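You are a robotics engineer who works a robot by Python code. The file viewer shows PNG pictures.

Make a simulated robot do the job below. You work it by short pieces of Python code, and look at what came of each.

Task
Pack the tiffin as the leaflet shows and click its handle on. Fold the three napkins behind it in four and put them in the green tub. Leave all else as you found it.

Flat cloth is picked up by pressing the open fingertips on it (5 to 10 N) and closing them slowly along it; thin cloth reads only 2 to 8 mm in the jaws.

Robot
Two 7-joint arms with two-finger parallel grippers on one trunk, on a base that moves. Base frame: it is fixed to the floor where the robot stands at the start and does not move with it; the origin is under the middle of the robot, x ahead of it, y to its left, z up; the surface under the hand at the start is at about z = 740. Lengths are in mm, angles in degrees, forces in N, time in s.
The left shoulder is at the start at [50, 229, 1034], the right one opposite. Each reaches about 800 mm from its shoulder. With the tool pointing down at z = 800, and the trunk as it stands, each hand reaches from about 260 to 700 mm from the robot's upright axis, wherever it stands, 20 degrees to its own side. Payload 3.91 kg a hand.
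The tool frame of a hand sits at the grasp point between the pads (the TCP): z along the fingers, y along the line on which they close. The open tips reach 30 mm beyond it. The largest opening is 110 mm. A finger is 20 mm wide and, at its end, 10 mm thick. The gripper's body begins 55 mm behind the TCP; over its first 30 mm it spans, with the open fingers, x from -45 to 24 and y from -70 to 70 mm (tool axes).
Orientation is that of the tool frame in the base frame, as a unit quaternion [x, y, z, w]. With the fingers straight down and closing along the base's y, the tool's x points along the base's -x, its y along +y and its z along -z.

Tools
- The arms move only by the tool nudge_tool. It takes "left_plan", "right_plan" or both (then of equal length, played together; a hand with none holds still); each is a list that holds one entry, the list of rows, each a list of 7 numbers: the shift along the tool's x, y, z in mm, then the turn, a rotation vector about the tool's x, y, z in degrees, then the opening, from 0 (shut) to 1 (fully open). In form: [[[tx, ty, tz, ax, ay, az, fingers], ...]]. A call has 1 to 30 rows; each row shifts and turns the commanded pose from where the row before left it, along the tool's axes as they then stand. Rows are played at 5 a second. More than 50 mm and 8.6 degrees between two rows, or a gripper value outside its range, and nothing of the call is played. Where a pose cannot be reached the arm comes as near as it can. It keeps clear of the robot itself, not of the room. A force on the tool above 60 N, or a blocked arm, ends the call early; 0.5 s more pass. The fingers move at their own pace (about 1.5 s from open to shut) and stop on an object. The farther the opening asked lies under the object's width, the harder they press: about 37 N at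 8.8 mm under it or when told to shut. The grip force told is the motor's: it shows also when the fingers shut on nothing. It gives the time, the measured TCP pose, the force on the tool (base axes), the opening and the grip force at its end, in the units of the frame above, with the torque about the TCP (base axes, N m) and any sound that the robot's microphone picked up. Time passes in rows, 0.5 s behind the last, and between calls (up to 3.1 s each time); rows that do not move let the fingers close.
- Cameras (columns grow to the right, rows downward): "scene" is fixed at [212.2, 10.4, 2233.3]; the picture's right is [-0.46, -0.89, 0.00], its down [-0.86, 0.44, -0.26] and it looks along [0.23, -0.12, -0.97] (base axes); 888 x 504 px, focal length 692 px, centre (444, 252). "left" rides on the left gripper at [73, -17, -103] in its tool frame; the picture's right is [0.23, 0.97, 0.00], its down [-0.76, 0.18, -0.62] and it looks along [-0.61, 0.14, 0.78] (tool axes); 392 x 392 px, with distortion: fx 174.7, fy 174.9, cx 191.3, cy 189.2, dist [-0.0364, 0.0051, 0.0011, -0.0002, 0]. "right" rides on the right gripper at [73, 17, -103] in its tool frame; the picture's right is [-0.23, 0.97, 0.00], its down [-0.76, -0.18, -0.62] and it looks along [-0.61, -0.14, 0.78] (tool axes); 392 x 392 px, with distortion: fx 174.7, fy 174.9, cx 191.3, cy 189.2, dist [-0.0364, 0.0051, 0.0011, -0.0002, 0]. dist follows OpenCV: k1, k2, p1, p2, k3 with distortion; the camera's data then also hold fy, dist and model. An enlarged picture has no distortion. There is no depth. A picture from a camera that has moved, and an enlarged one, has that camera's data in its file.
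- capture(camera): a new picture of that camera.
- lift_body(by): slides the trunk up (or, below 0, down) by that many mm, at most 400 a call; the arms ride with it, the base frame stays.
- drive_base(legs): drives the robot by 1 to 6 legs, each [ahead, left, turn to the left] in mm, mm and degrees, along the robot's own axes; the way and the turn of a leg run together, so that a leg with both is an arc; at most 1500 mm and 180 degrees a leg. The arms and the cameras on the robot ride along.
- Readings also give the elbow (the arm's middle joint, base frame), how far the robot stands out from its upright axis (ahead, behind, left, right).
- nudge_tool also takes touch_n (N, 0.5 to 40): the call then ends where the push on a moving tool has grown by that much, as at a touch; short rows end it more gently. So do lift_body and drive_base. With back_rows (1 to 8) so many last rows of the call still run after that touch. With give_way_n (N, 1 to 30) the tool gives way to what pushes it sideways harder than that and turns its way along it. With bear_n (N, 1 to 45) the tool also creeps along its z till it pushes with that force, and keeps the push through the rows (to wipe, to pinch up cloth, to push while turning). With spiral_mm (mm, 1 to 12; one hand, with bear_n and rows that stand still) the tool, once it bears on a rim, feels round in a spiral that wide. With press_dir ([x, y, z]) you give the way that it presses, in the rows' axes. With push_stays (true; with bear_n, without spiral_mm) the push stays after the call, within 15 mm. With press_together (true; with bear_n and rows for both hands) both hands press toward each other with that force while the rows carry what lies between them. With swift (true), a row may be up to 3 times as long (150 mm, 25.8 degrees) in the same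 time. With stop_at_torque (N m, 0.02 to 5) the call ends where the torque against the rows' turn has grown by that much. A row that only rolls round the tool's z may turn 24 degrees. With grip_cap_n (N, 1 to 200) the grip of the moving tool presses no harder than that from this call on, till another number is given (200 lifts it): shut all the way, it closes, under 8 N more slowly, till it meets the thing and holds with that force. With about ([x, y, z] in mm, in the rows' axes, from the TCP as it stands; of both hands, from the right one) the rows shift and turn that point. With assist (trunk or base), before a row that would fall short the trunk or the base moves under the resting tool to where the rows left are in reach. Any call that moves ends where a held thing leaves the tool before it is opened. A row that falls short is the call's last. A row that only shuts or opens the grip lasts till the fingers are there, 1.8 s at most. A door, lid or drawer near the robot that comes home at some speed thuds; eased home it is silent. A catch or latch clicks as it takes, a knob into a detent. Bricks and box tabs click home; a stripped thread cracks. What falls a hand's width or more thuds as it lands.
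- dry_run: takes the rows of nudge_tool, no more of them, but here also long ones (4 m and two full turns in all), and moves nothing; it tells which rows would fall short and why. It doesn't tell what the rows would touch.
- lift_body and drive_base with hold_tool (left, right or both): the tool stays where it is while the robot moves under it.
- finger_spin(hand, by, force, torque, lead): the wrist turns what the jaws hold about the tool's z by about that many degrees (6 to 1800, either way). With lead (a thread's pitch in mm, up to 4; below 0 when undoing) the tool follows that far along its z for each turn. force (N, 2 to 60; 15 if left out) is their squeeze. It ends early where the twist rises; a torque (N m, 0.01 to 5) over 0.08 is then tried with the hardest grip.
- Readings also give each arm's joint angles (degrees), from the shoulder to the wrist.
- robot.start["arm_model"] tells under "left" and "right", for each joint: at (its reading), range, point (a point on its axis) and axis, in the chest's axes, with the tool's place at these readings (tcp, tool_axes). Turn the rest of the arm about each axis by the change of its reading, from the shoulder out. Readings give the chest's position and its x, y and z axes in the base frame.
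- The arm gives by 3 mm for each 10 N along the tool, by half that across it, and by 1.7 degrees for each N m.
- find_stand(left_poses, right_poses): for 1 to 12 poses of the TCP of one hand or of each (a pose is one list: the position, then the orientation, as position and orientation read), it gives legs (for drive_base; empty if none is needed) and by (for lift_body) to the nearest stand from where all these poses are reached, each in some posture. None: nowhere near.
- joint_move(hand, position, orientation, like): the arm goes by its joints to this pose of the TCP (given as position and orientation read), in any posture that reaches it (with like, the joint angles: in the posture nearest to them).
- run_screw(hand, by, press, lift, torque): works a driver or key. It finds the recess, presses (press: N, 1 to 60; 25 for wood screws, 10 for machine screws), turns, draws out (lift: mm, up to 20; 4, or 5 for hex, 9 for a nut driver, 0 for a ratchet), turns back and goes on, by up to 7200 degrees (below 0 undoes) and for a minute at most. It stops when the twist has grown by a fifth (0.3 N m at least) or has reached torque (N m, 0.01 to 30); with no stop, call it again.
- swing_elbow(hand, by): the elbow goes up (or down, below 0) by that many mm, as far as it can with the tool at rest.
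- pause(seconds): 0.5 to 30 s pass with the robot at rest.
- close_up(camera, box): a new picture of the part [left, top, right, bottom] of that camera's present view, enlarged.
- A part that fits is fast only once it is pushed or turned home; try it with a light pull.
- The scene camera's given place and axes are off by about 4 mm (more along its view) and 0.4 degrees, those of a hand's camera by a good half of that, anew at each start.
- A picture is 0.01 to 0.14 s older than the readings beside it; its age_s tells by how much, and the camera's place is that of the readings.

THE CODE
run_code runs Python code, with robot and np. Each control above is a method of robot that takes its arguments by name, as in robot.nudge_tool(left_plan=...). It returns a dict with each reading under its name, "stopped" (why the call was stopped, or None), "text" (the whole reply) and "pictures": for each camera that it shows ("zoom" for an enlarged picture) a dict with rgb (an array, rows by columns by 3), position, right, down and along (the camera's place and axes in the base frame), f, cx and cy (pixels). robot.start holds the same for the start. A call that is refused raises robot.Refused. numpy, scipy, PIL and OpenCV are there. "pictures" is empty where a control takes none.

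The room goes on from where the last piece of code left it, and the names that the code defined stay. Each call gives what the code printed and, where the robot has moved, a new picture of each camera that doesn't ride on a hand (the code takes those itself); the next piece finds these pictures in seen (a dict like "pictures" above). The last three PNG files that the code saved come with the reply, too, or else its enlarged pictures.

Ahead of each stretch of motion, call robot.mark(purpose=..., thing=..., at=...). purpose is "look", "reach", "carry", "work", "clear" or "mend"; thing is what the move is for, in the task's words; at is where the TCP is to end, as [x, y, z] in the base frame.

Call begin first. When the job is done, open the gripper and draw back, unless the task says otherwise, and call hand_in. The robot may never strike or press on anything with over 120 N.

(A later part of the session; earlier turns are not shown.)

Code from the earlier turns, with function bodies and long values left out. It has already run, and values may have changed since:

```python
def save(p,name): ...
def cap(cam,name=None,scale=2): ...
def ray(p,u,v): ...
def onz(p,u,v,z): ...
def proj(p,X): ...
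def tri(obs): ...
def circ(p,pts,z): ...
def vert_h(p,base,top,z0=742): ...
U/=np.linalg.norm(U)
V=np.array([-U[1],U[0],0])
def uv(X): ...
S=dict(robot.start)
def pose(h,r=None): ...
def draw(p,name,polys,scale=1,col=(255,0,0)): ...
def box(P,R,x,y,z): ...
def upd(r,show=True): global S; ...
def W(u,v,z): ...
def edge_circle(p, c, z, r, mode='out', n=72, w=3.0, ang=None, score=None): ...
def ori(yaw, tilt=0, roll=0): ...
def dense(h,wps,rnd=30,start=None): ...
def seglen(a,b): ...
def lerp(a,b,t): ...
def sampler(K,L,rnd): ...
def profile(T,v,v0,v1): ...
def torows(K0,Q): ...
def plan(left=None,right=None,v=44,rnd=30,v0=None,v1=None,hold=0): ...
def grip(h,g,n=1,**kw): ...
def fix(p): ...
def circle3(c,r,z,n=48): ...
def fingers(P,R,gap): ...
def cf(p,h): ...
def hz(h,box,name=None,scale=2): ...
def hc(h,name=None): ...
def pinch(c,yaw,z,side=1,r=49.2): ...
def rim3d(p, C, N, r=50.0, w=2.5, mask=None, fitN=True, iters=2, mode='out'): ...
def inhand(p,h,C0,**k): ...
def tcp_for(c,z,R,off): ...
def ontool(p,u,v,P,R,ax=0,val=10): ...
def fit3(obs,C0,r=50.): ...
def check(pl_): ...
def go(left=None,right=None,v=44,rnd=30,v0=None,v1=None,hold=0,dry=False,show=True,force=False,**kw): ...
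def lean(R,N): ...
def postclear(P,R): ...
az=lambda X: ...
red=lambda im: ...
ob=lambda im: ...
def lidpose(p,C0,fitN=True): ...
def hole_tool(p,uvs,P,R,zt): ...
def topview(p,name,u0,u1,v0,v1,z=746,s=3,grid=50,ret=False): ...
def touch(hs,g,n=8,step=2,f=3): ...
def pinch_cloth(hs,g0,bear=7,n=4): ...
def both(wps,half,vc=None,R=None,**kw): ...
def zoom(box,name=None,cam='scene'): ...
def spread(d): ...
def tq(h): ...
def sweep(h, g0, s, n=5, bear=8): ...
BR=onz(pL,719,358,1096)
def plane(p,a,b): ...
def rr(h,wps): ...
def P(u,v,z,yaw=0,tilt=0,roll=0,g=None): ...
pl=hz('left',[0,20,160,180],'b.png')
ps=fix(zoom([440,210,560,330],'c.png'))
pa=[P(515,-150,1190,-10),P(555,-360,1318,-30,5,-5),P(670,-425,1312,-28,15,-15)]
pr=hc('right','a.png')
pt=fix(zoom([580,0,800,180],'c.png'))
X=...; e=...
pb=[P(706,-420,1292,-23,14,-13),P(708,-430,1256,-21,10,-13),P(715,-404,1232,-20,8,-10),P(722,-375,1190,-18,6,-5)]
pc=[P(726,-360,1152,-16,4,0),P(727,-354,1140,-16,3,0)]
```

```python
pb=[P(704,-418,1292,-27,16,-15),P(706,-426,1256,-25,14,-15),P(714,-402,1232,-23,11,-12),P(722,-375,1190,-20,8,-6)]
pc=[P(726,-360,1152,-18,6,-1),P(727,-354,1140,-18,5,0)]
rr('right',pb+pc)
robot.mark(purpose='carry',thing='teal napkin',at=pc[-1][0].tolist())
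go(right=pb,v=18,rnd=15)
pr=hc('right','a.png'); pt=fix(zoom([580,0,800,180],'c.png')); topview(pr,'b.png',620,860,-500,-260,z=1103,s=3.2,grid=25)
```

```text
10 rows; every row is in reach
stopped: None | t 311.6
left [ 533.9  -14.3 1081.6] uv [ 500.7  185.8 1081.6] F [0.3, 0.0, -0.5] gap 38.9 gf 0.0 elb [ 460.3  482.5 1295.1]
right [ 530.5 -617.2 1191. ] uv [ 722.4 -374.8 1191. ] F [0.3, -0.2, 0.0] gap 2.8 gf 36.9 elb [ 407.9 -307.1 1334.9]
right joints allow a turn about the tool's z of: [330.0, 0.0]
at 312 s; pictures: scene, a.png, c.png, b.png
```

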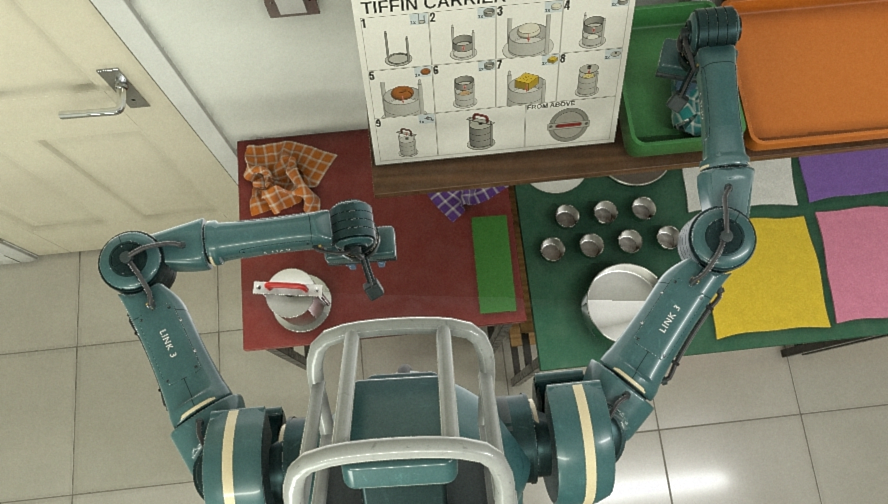

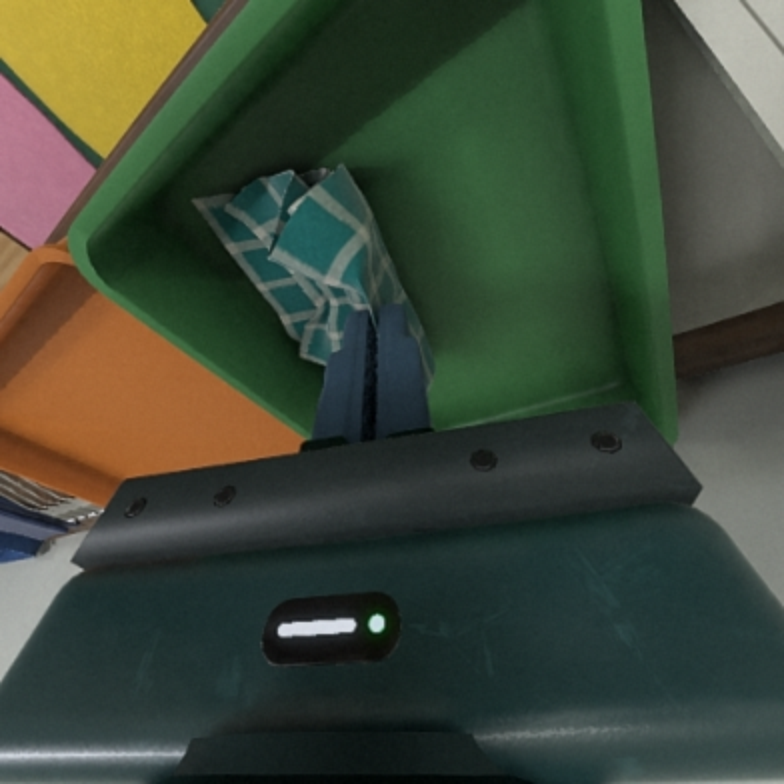

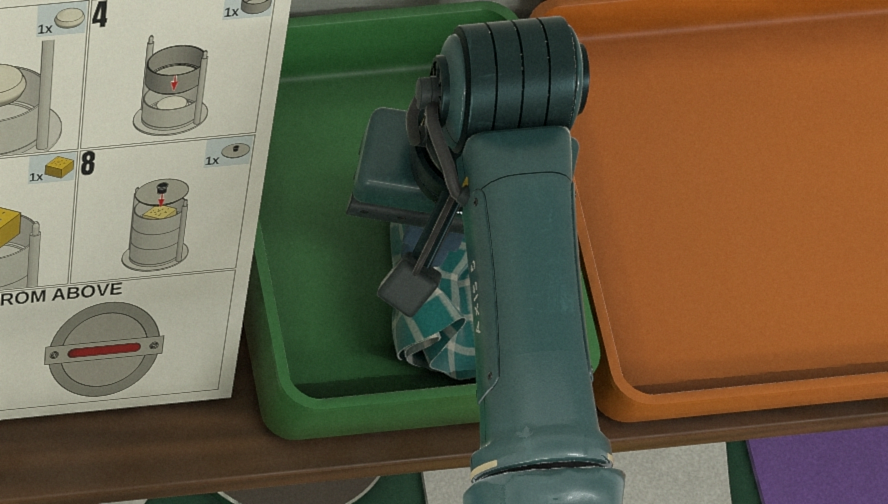

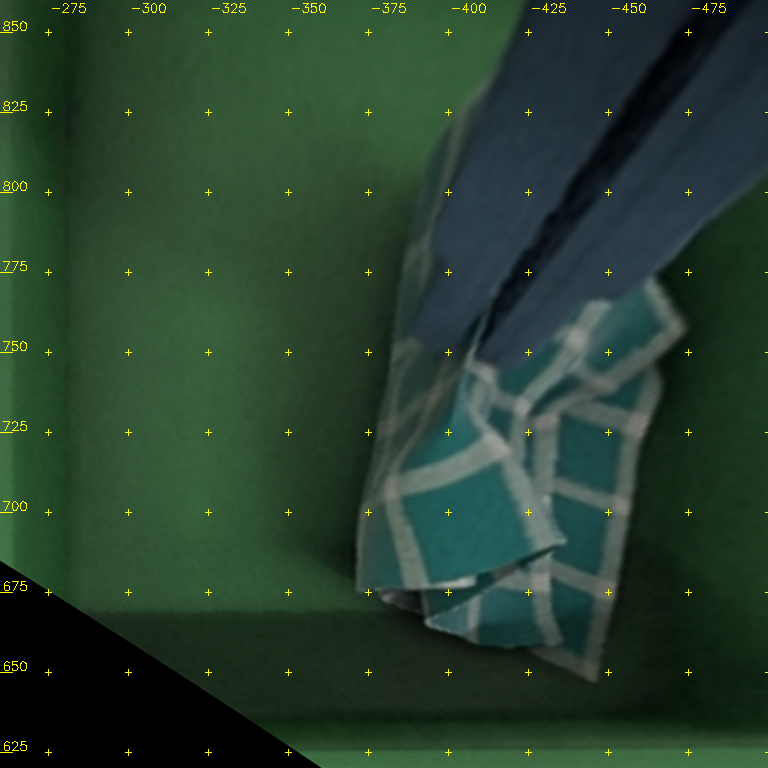

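```python
nL=np.cross(V,0.5152*U+0.857*np.array([0,0,1.]));nL/=np.linalg.norm(nL)
for a in ((690,22),(784,152)):
    o,d=ray(pr,a[0]/2,a[1]/2);t=((BR-o)@nL)/(d@nL);print('leaflet edge',uv(o+t*d))
print('left rim outer',uv(onz(pr,640/2,0,1160)),uv(onz(pr,676/2,400/2,1160)))
pc=[P(724,-358,1160,-17,7,-1),P(724,-348,1142,-16,6,2)]
go(right=pc,v=14,rnd=10)
pr=hz('right',[60,30,330,300],'a.png'); pt=fix(zoom([610,30,750,170],'c.png')); topview(pr,'b.png',620,860,-500,-260,z=1103,s=3.2,grid=25)
```

```text
leaflet edge [ 692.5 -256.5 1140. ]
leaflet edge [ 716.8 -256.7 1180.4]
left rim outer [ 676.3 -274.9 1160. ] [ 842.9 -274.  1160. ]
stopped: None | t 313.1
left [ 533.7  -14.1 1081.6] uv [ 500.5  186.  1081.6] F [0.1, -0.2, -0.6] gap 38.9 gf 0.0 elb [ 460.3  482.5 1295.1]
right [ 541.7 -592.9 1143.5] uv [ 723.7 -348.1 1143.5] F [-0.3, -0.6, 2.7] gap 2.8 gf 37.1 elb [ 404.6 -314.8 1310.9]
right joints allow a turn about the tool's z of: [340.0, 0.0]
at 313 s; pictures: scene, a.png, c.png, b.png
```

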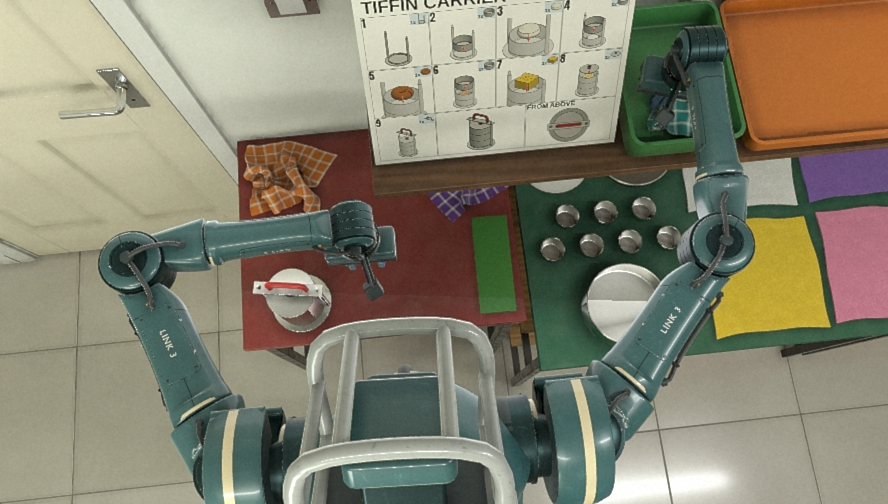

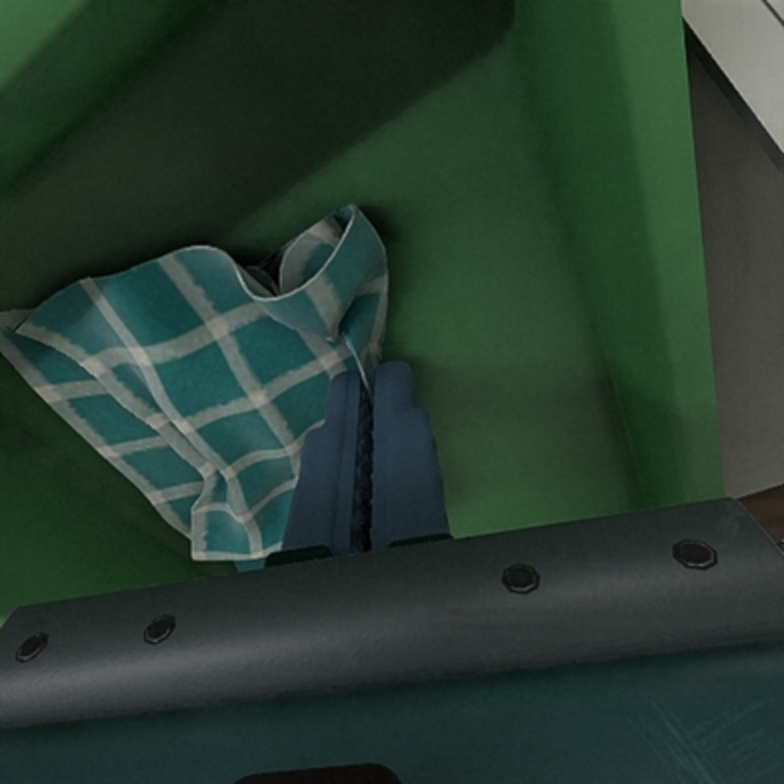

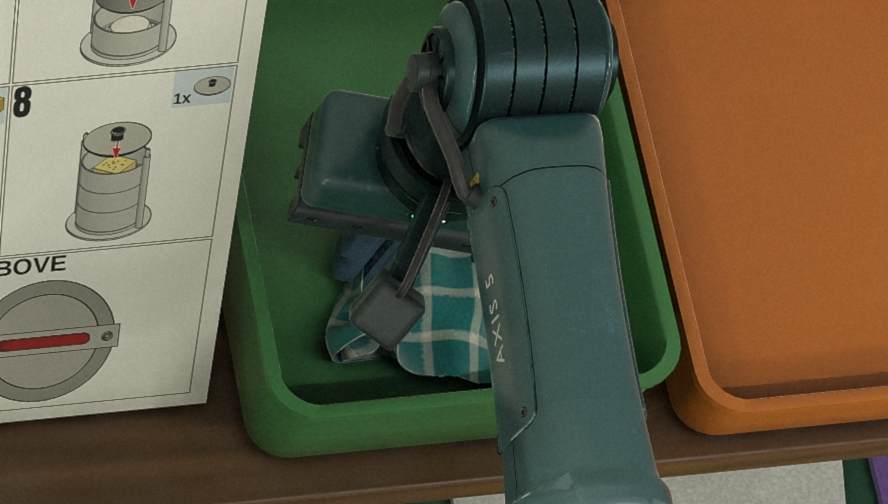

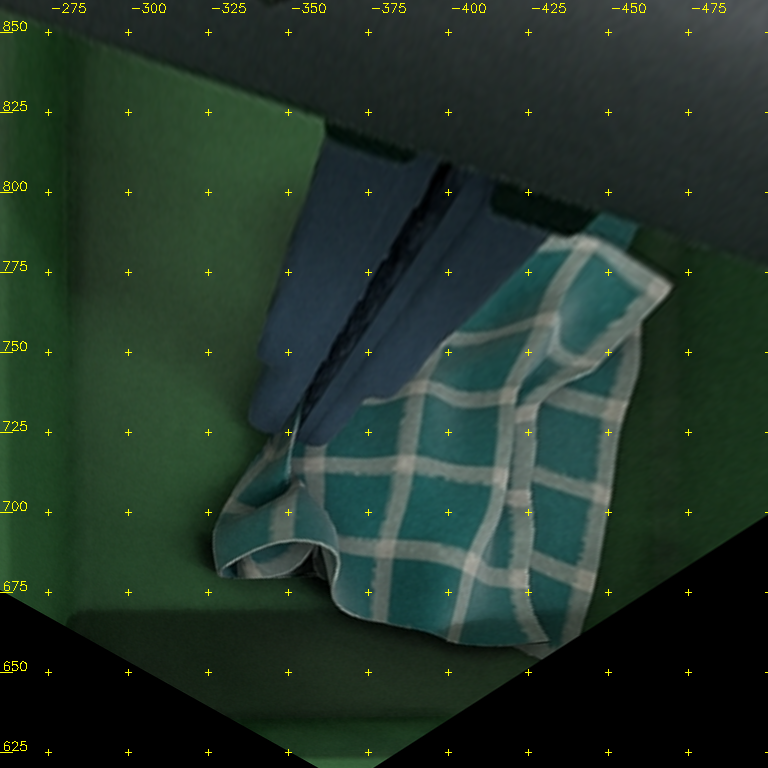

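```python
robot.mark(purpose='clear',thing='teal napkin',at=W(716,-372,1182).tolist())
go(right=[P(724,-348,1146,-16,6,2,0.0)],v=10,show=False)
grip('right',0.22)
go(right=[P(721,-350,1172,-17,6,2,0.22),P(714,-375,1184,-19,6,0,0.4)],v=20,rnd=10)
pr=hz('right',[60,30,330,300],'a.png'); pt=fix(zoom([610,30,750,170],'c.png')); topview(pr,'b.png',620,860,-500,-260,z=1114,s=3.2,grid=25)
```

```text
stopped: None | t 314.6
left [ 533.9  -14.4 1081.6] uv [ 500.8  185.8 1081.6] F [0.2, -0.1, -0.4] gap 38.9 gf 0.0 elb [ 460.3  482.5 1295.1]
right [ 542.1 -593.1 1144.4] uv [ 724.2 -348.1 1144.4] F [0.2, -0.6, 0.2] gap 23.7 gf 0.1 elb [ 405.6 -314.3 1312.1]
right joints allow a turn about the tool's z of: [340.0, 0.0]
stopped: None | t 316.1
left [ 533.7  -14.5 1081.7] uv [ 500.6  185.6 1081.7] F [0.3, -0.1, -0.5] gap 38.9 gf 0.1 elb [ 460.3  482.5 1295.1]
right [ 522.6 -614.9 1183.8] uv [ 714.2 -375.6 1183.8] F [0.2, -0.2, 0.0] gap 44.2 gf 0.1 elb [ 403.9 -313.  1329.2]
right joints allow a turn about the tool's z of: [340.0, 0.0]
at 316 s; pictures: scene, a.png, c.png, b.png
```

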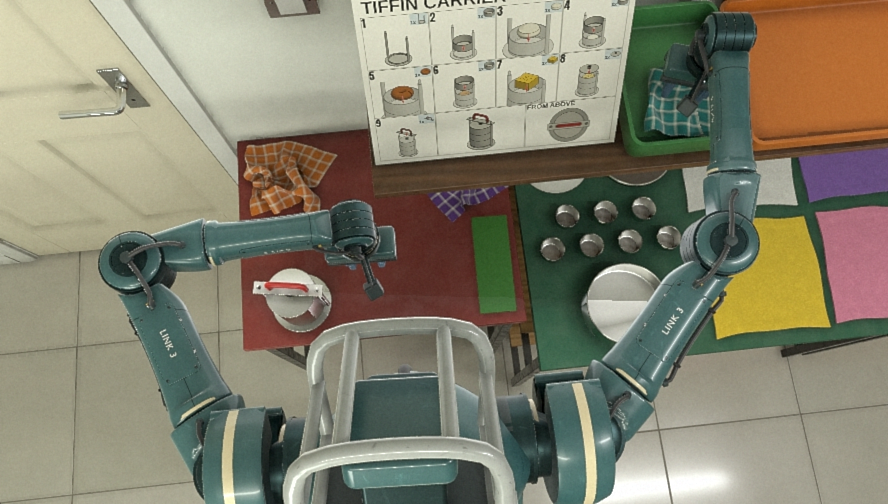

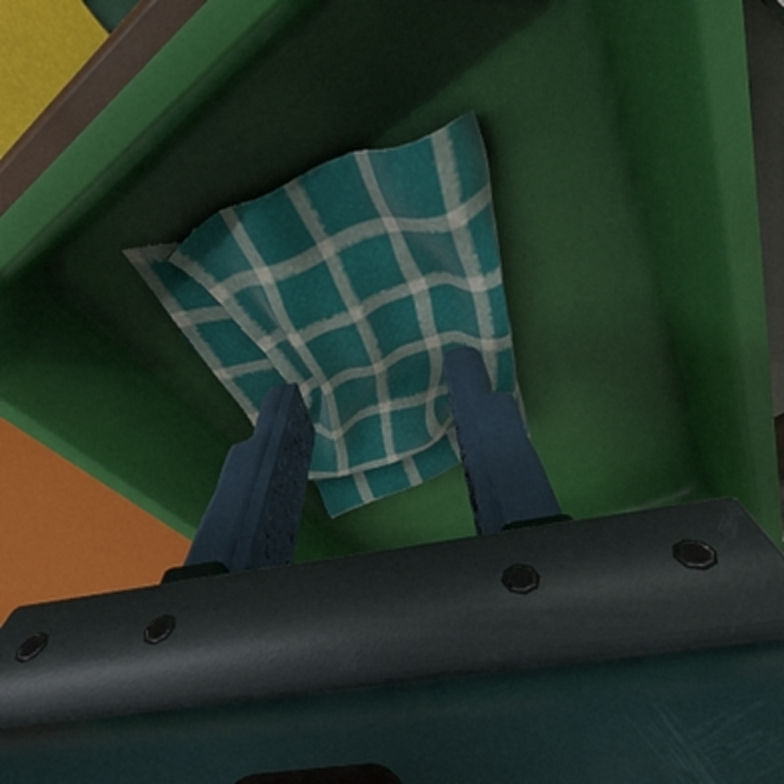

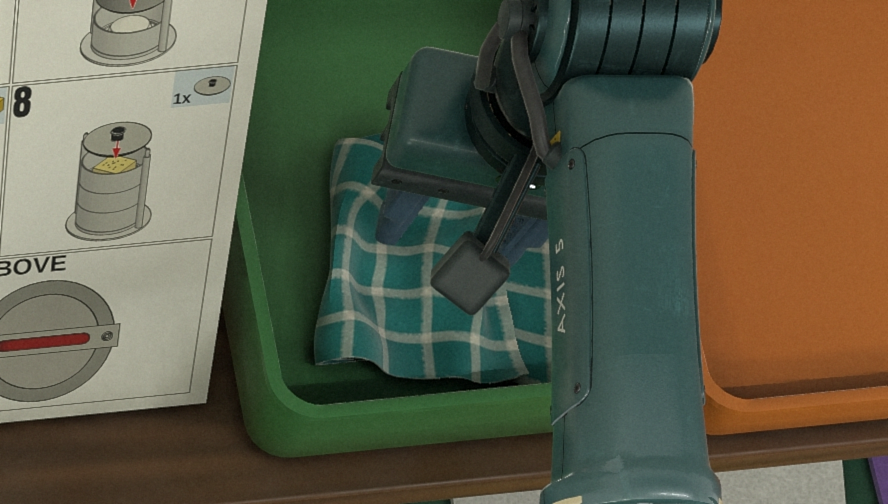

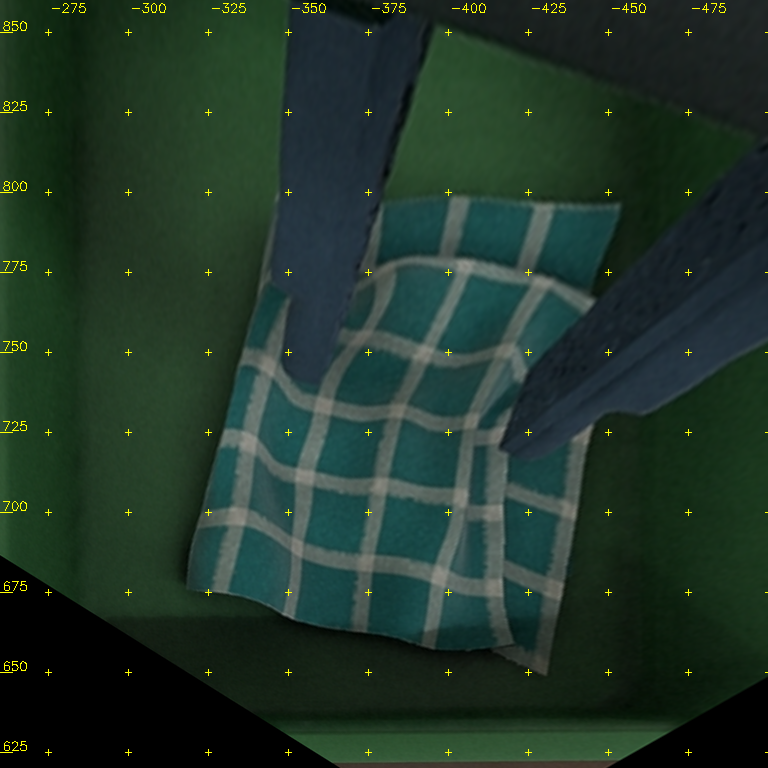

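```python
robot.mark(purpose='clear',thing='teal napkin',at=W(520,-40,1130).tolist())
go(right=[P(700,-378,1225,-22,6,0,0.4),P(560,-300,1228,-20,0,0,0.3),P(515,-120,1170,-5,0,0,0.265),P(515,-40,1110,0,0,0,0.265)],v=44,rnd=40)
pt=fix(zoom([610,30,750,170],'c.png'))
robot.mark(purpose='reach',thing='purple napkin',at=W(515,-40,880).tolist())
upd(robot.lift_body(by=-235))
print(S['chest position'])
pr=hc('right','a.png');pl=hc('left','b.png')
```

```text
stopped: None | t 319.4
left [ 533.8  -14.4 1081.6] uv [ 500.7  185.7 1081.6] F [0.4, 0.2, -0.6] gap 38.9 gf 0.1 elb [ 460.3  482.5 1295.1]
right [ 462.9 -228.8 1110.2] uv [ 514.8  -39.7 1110.2] F [0.0, 0.0, 0.2] gap 28.5 gf 0.2 elb [ 401.8 -315.9 1325.9]
right joints allow a turn about the tool's z of: [280.0, -60.0]
stopped: None | t 322.6
left [533.9 -14.8 847.4] uv [500.9 185.4 847.4] F [-0.1, -0.1, -0.2] gap 38.9 gf 0.2 elb [ 460.4  482.5 1060. ]
right [ 463.4 -229.3  876.4] uv [515.5 -39.9 876.4] F [0.8, 0.0, -0.2] gap 28.5 gf 0.1 elb [ 401.4 -315.1 1094.1]

[166.1, 68.7, 1046.7]
at 323 s; pictures: scene, c.png, a.png, b.png
```

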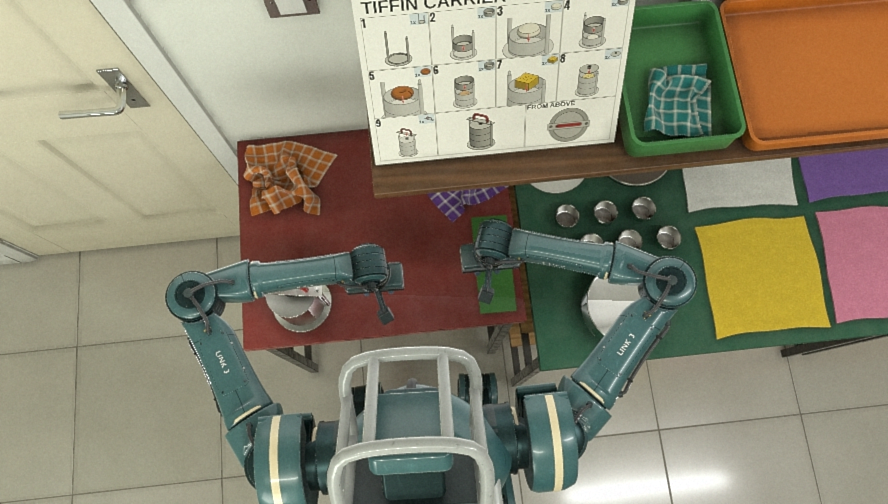

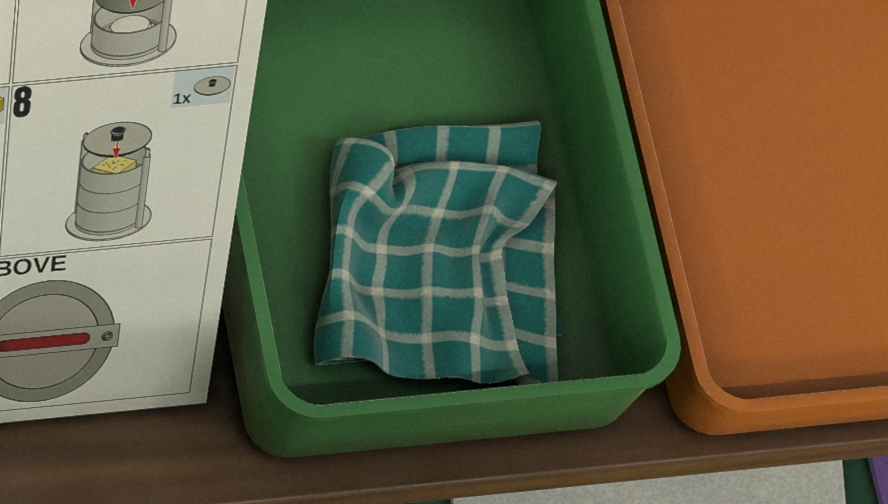

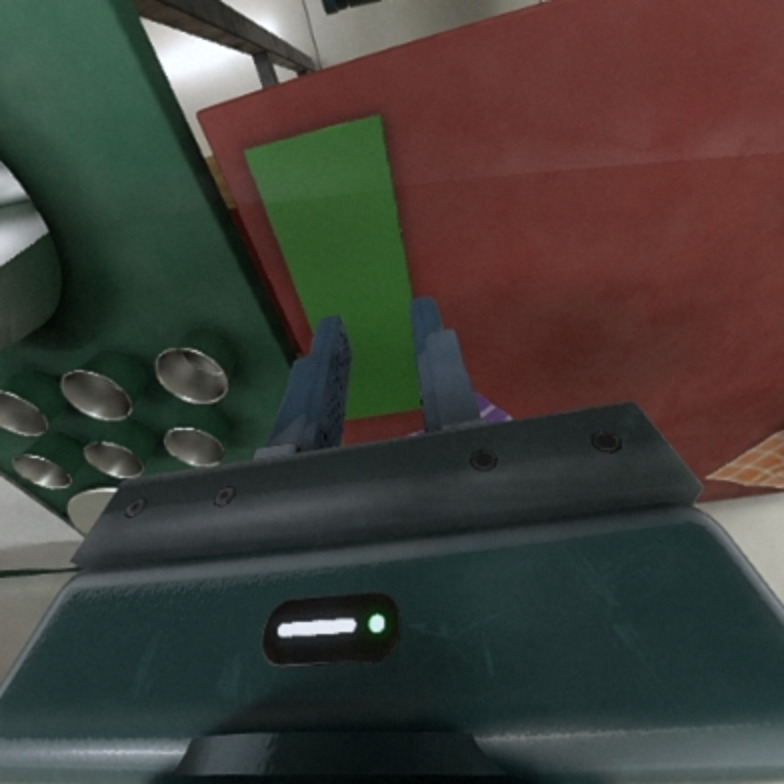

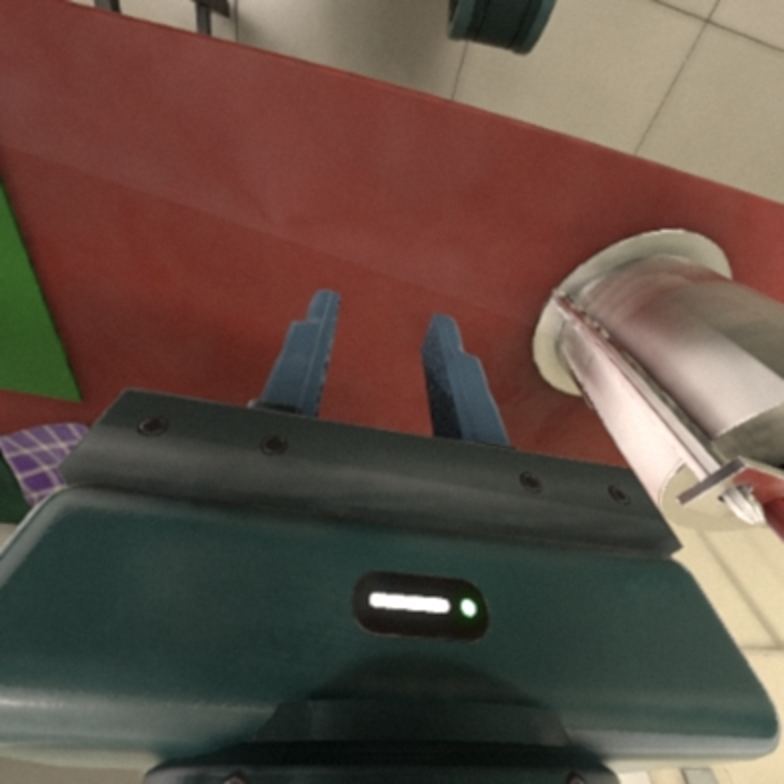

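```python
robot.mark(purpose='reach',thing='purple napkin',at=W(665,45,822).tolist())
Lw=[P(560,140,828,10,0,0,0.265),P(665,45,822,30,0,0,0.265)];Rw=[P(505,-70,850,0,0,0,0.265),P(495,-100,835,0,0,0,0.265)]
go(left=Lw,right=Rw,v=36)
pl=hc('left','a.png'); topview(pl,'b.png',600,900,-160,160,z=747,s=2.6,grid=25)
```

```text
stopped: None | t 324.6
left [ 634.2 -205.6  820.9] uv [665.1  45.8 820.9] F [0.5, 0.2, -0.2] gap 29.4 gf 0.1 elb [ 479.4  280.  1034. ]
right [ 421.4 -276.5  833.2] uv [494.1 -99.4 833.2] F [0.4, -0.2, 0.1] gap 28.5 gf 0.0 elb [ 352.  -360.6 1069. ]
left joints allow a turn about the tool's z of: [70.0, -260.0] right joints allow a turn about the tool's z of: [280.0, -50.0]
at 325 s; pictures: scene, a.png, b.png
```

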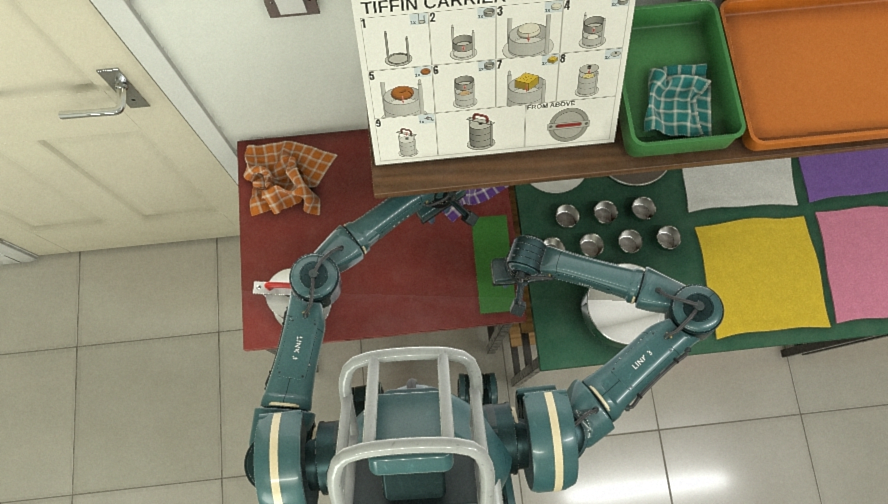

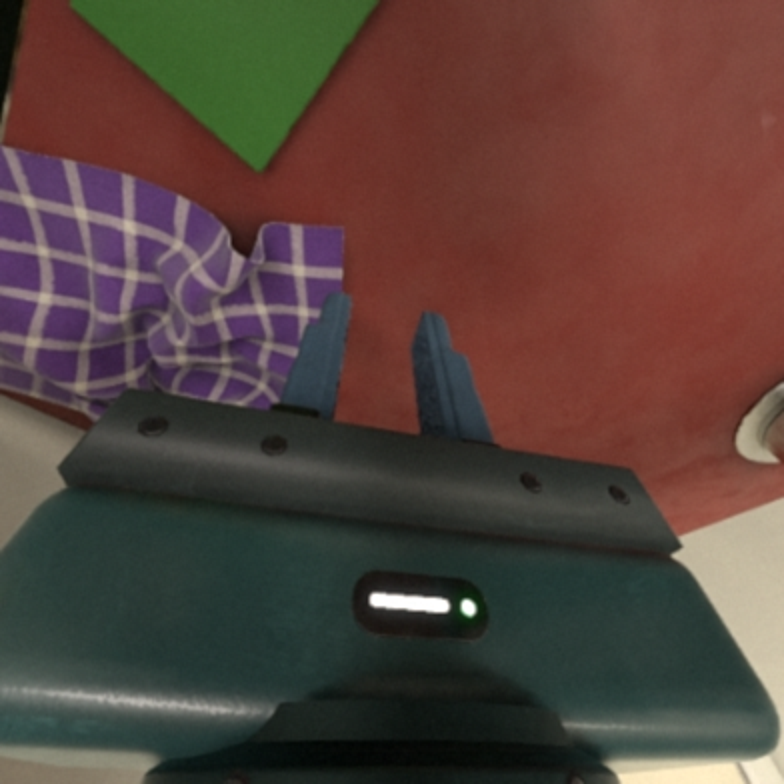

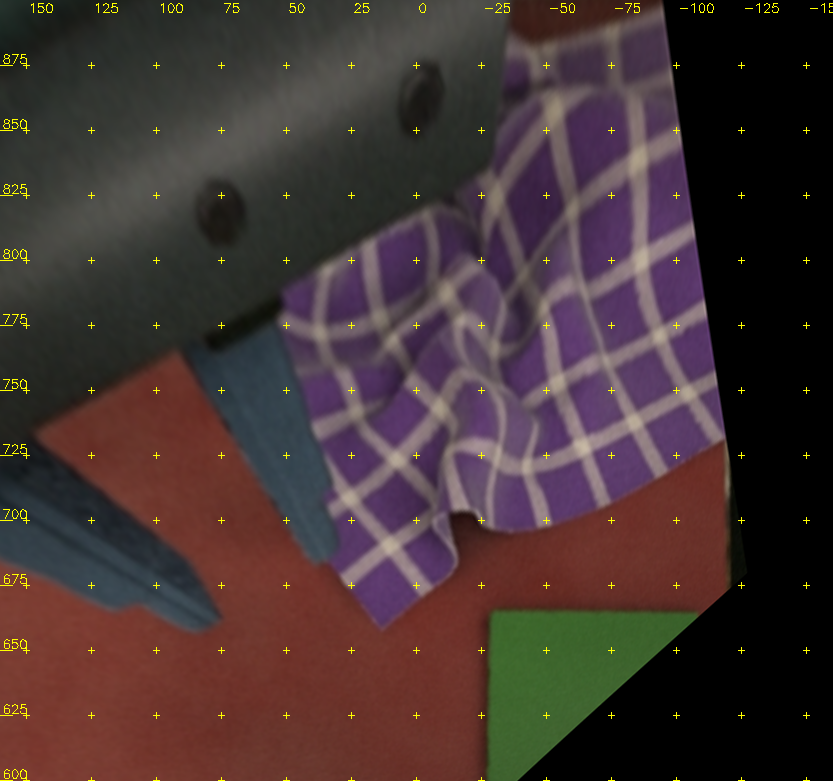

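```python
for yaw,tilt,roll in ((40,0,0),(30,0,0),(30,8,0),(25,6,0),(20,6,0),(15,8,0),(0,5,0)):
    print(yaw,tilt,roll,end=': ');rr('left',[P(681,5,800,yaw,tilt,roll),P(681,5,775,yaw,tilt,roll)])
pz=hz('left',[60,70,230,240],'a.png'); topview(pz,'b.png',640,760,-60,60,z=746,s=6,grid=20)
```

```text
40 0 0: 5 rows; left hand would fall short: row 3, 5 (row 3: joint 2 at its end (1 is at the shoulder); short by 10.0 mm and 2.0 degrees; no clear posture reaches the last pose from here; it does with the base 100.0 mm ahead and 0.0 to the left; it does with the tool turned by [-28.0, -9.0, 0.0] degrees about the base axes; with assist the robot looks for a place from which the rows are in reach)
30 0 0: 5 rows; left hand would fall short: row 3 (row 3: joint 2 at its end (1 is at the shoulder); short by 11.0 mm and 0.0 degrees; no clear posture reaches the last pose from here; it does with the base 100.0 mm ahead and 0.0 to the left; it does with the tool turned by [-30.0, -4.0, 0.0] degrees about the base axes; with assist the robot looks for a place from which the rows are in reach)
30 8 0: 5 rows; left hand would fall short: row 5 (row 5: joint 2 at its end (1 is at the shoulder); short by 7.0 mm and 0.0 degrees; the last pose is in reach with the trunk moved by -50.0 mm; with assist the robot looks for a place from which the rows are in reach)
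25 6 0: 5 rows; left hand would fall short: row 4 (row 4: joint 2 at its end (1 is at the shoulder); short by 14.0 mm and 0.0 degrees; the last pose is in reach with the trunk moved by -50.0 mm; with assist the robot looks for a place from which the rows are in reach)
20 6 0: 5 rows; left hand would fall short: row 4 (row 4: joint 2 at its end (1 is at the shoulder); short by 5.0 mm and 0.0 degrees; the last pose is in reach with the trunk moved by -50.0 mm; with assist the robot looks for a place from which the rows are in reach)
15 8 0: 6 rows; every row is in reach
0 5 0: 9 rows; every row is in reach
at 325 s; pictures: scene, a.png, b.png
```

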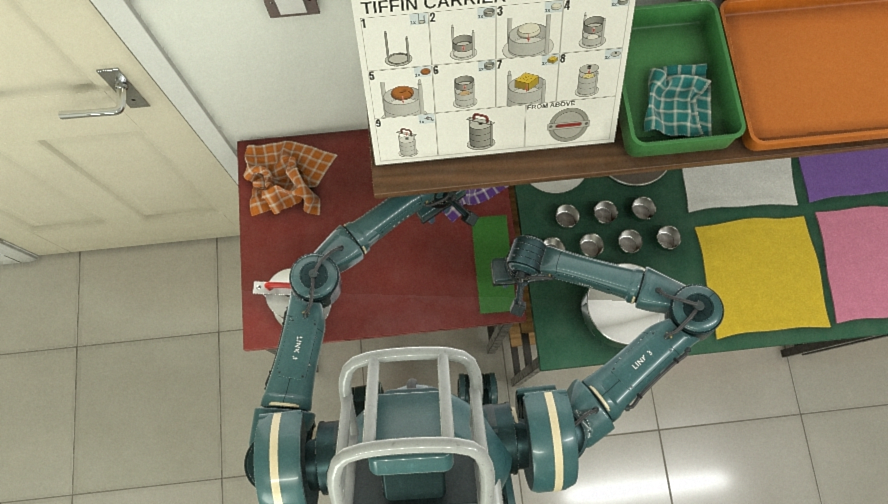

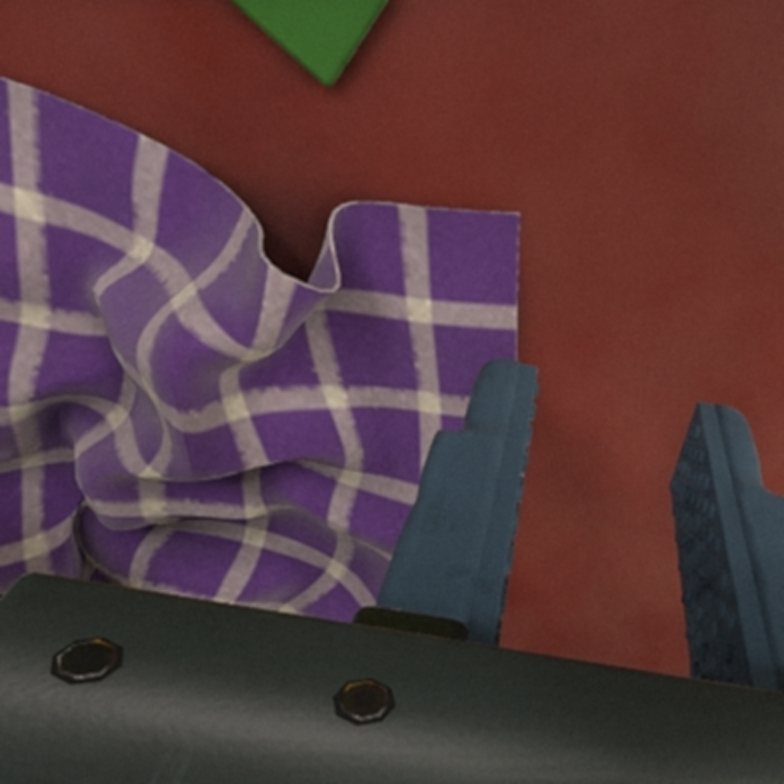

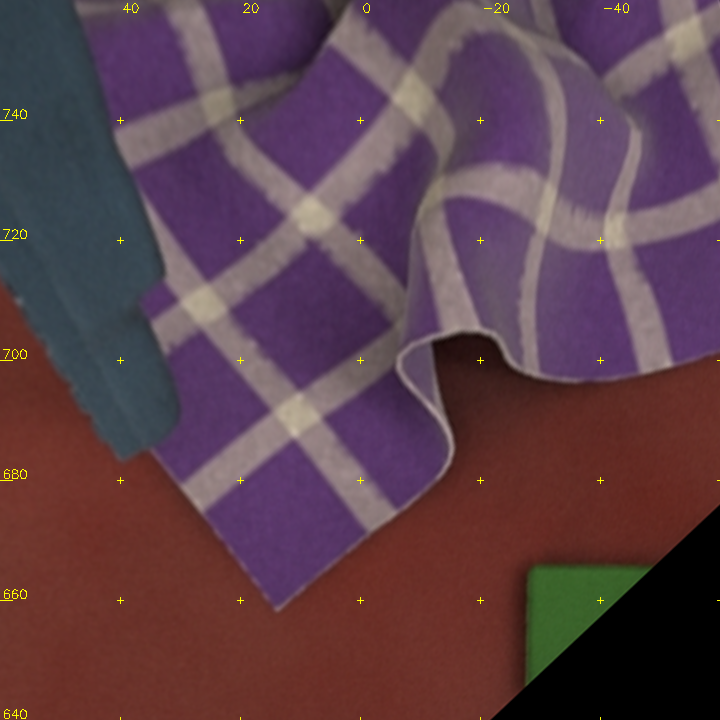

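```python
robot.mark(purpose='reach',thing='purple napkin',at=W(688,11,777).tolist())
go(left=[P(685,14,803,15,9,0,0.22),P(686,10.5,785,15,9,0,0.22)],v=24,rnd=10)
pz=hz('left',[110,80,280,250],'a.png'); topview(pz,'b.png',640,760,-60,60,z=746,s=6,grid=20)
```

```text
stopped: None | t 326.2
left [ 640.3 -245.6  785.3] uv [685.7  10.9 785.3] F [0.5, 0.3, -0.5] gap 23.5 gf 0.0 elb [ 457.7  223.9 1015.2]
right [ 421.6 -276.5  833.3] uv [494.3 -99.3 833.3] F [-0.1, 0.1, -0.1] gap 28.5 gf 0.1 elb [ 352.  -360.6 1069. ]
left joints allow a turn about the tool's z of: [60.0, -280.0]
at 326 s; pictures: scene, a.png, b.png
```

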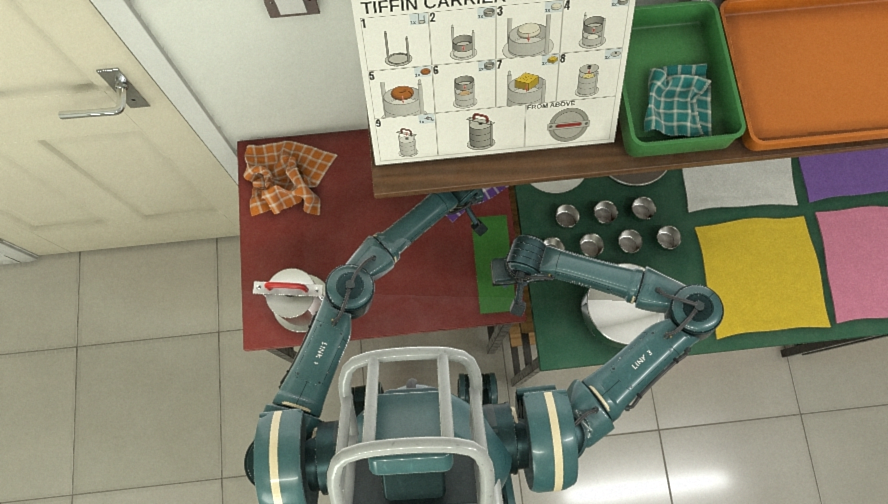

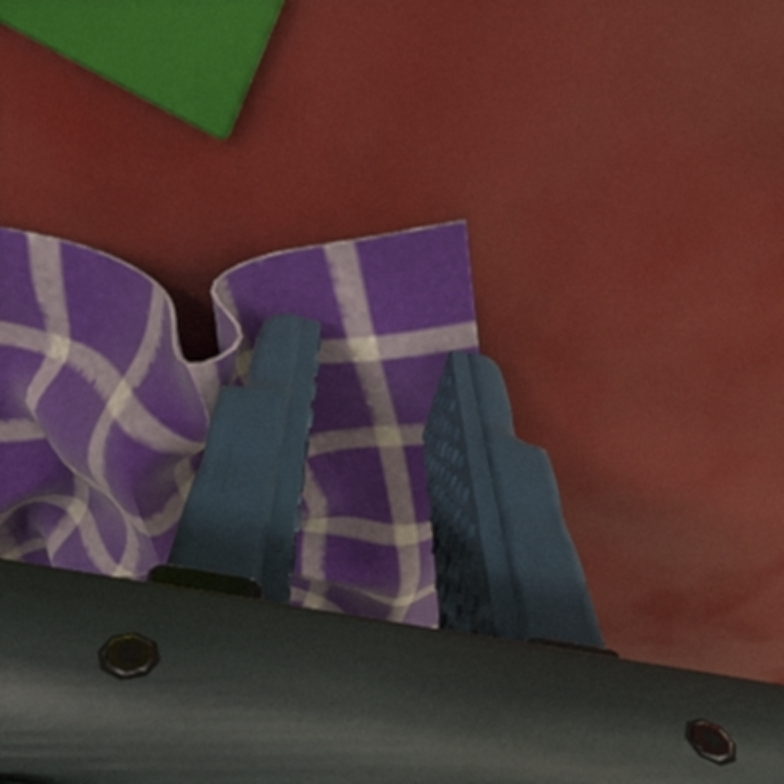

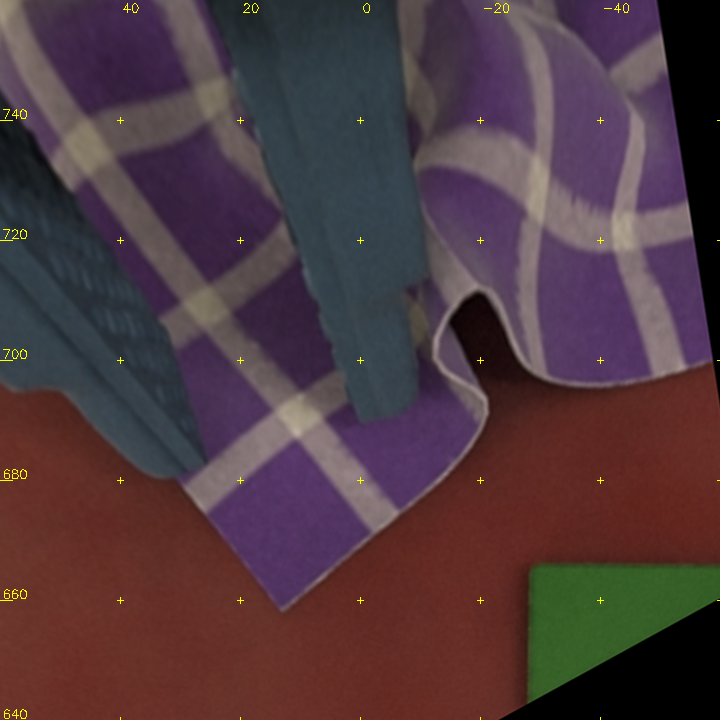

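```python
touch('left',0.22,n=8)
pinch_cloth('left',0.22,bear=7,n=3)
pz=hz('left',[110,80,280,250],'a.png')
```

```text
stopped: stopped in row 5 (left hand): the force on the tool changed by as much as was asked; the commanded pose now lies on the row's line, as far along as the tool got | t 327.9
left [ 641.1 -246.5  779.1] uv [686.8  10.4 779.1] F [0.0, -0.1, 0.7] gap 23.5 gf 0.0 elb [ 454.8  219.4 1010.8]
right [ 421.4 -276.5  833.2] uv [494.1 -99.4 833.2] F [0.1, -0.3, -0.3] gap 28.5 gf 0.1 elb [ 352.  -360.6 1069. ]
left joints allow a turn about the tool's z of: [60.0, -280.0] stopped in row 5 (left hand): the force on the tool changed by as much as was asked; the commanded pose now lies on the row's line, as far along as the tool got
stopped: None | t 329.4
left [ 641.5 -246.6  778.9] uv [687.2  10.4 778.9] F [-0.6, -0.4, 7.9] gap 1.8 gf 25.9 elb [ 454.8  219.4 1010.8]
right [ 421.1 -276.3  833.5] uv [493.8 -99.3 833.5] F [0.3, -0.3, -0.6] gap 28.5 gf 0.1 elb [ 352.  -360.6 1069. ]
left joints allow a turn about the tool's z of: [60.0, -280.0]
at 329 s; pictures: scene, a.png
```

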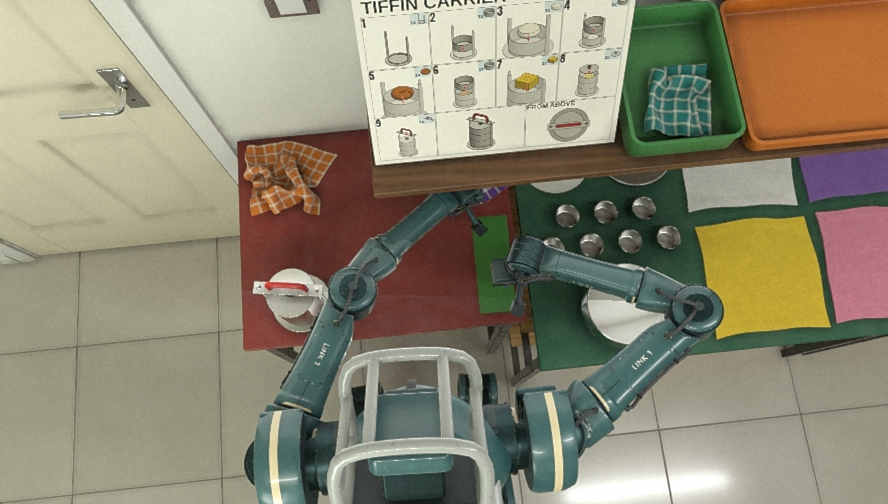

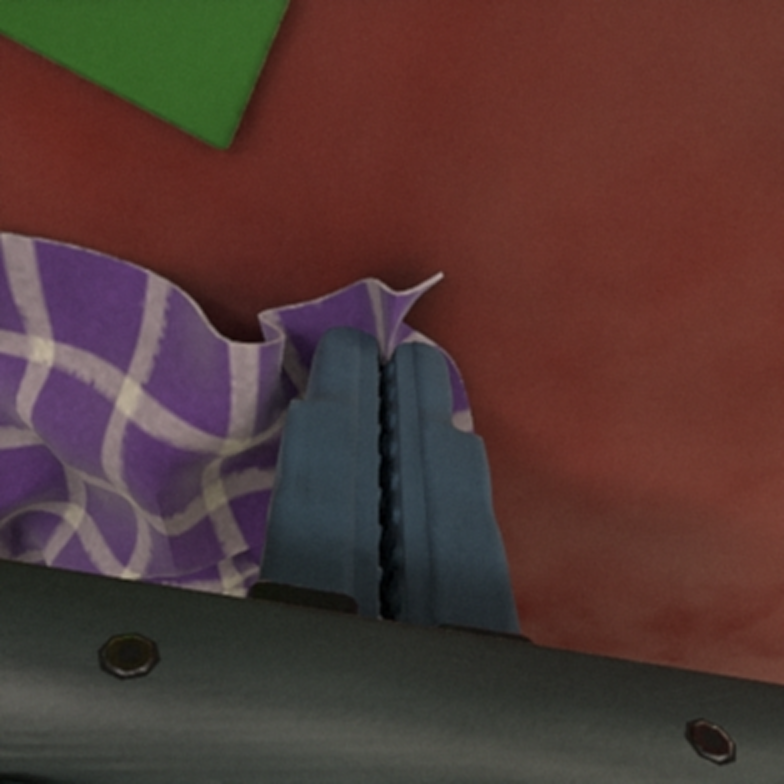

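```python
robot.mark(purpose='work',thing='purple napkin',at=W(600,195,792).tolist())
Lw=[P(680,22,792,12,7,0,0.0),P(645,110,793,-5,3,0),P(600,195,792,-12,0,0)]
Rw=[P(497,-98,833,0,0,0,0.24),P(540,-70,833,0,0,0),P(650,-5,830,0,0,0)]
go(left=Lw,right=Rw,v=26)
pr=hc('right','a.png'); topview(pr,'b.png',560,860,-120,200,z=746,s=2.6,grid=25); ps=fix(zoom([330,150,540,270],'c.png'))
```

```text
stopped: None | t 332.2
left [630.1 -42.2 789.5] uv [600.4 195.8 789.5] F [0.4, 0.4, -0.4] gap 1.8 gf 25.2 elb [ 469.2  460.2 1033.1]
right [ 601.5 -246.7  829.5] uv [650.1  -4.6 829.5] F [0.1, 0.0, 0.0] gap 25.5 gf 0.2 elb [ 461.7 -233.8 1065.2]
left joints allow a turn about the tool's z of: [40.0, -300.0] right joints allow a turn about the tool's z of: [300.0, -40.0]
at 332 s; pictures: scene, a.png, b.png, c.png
```

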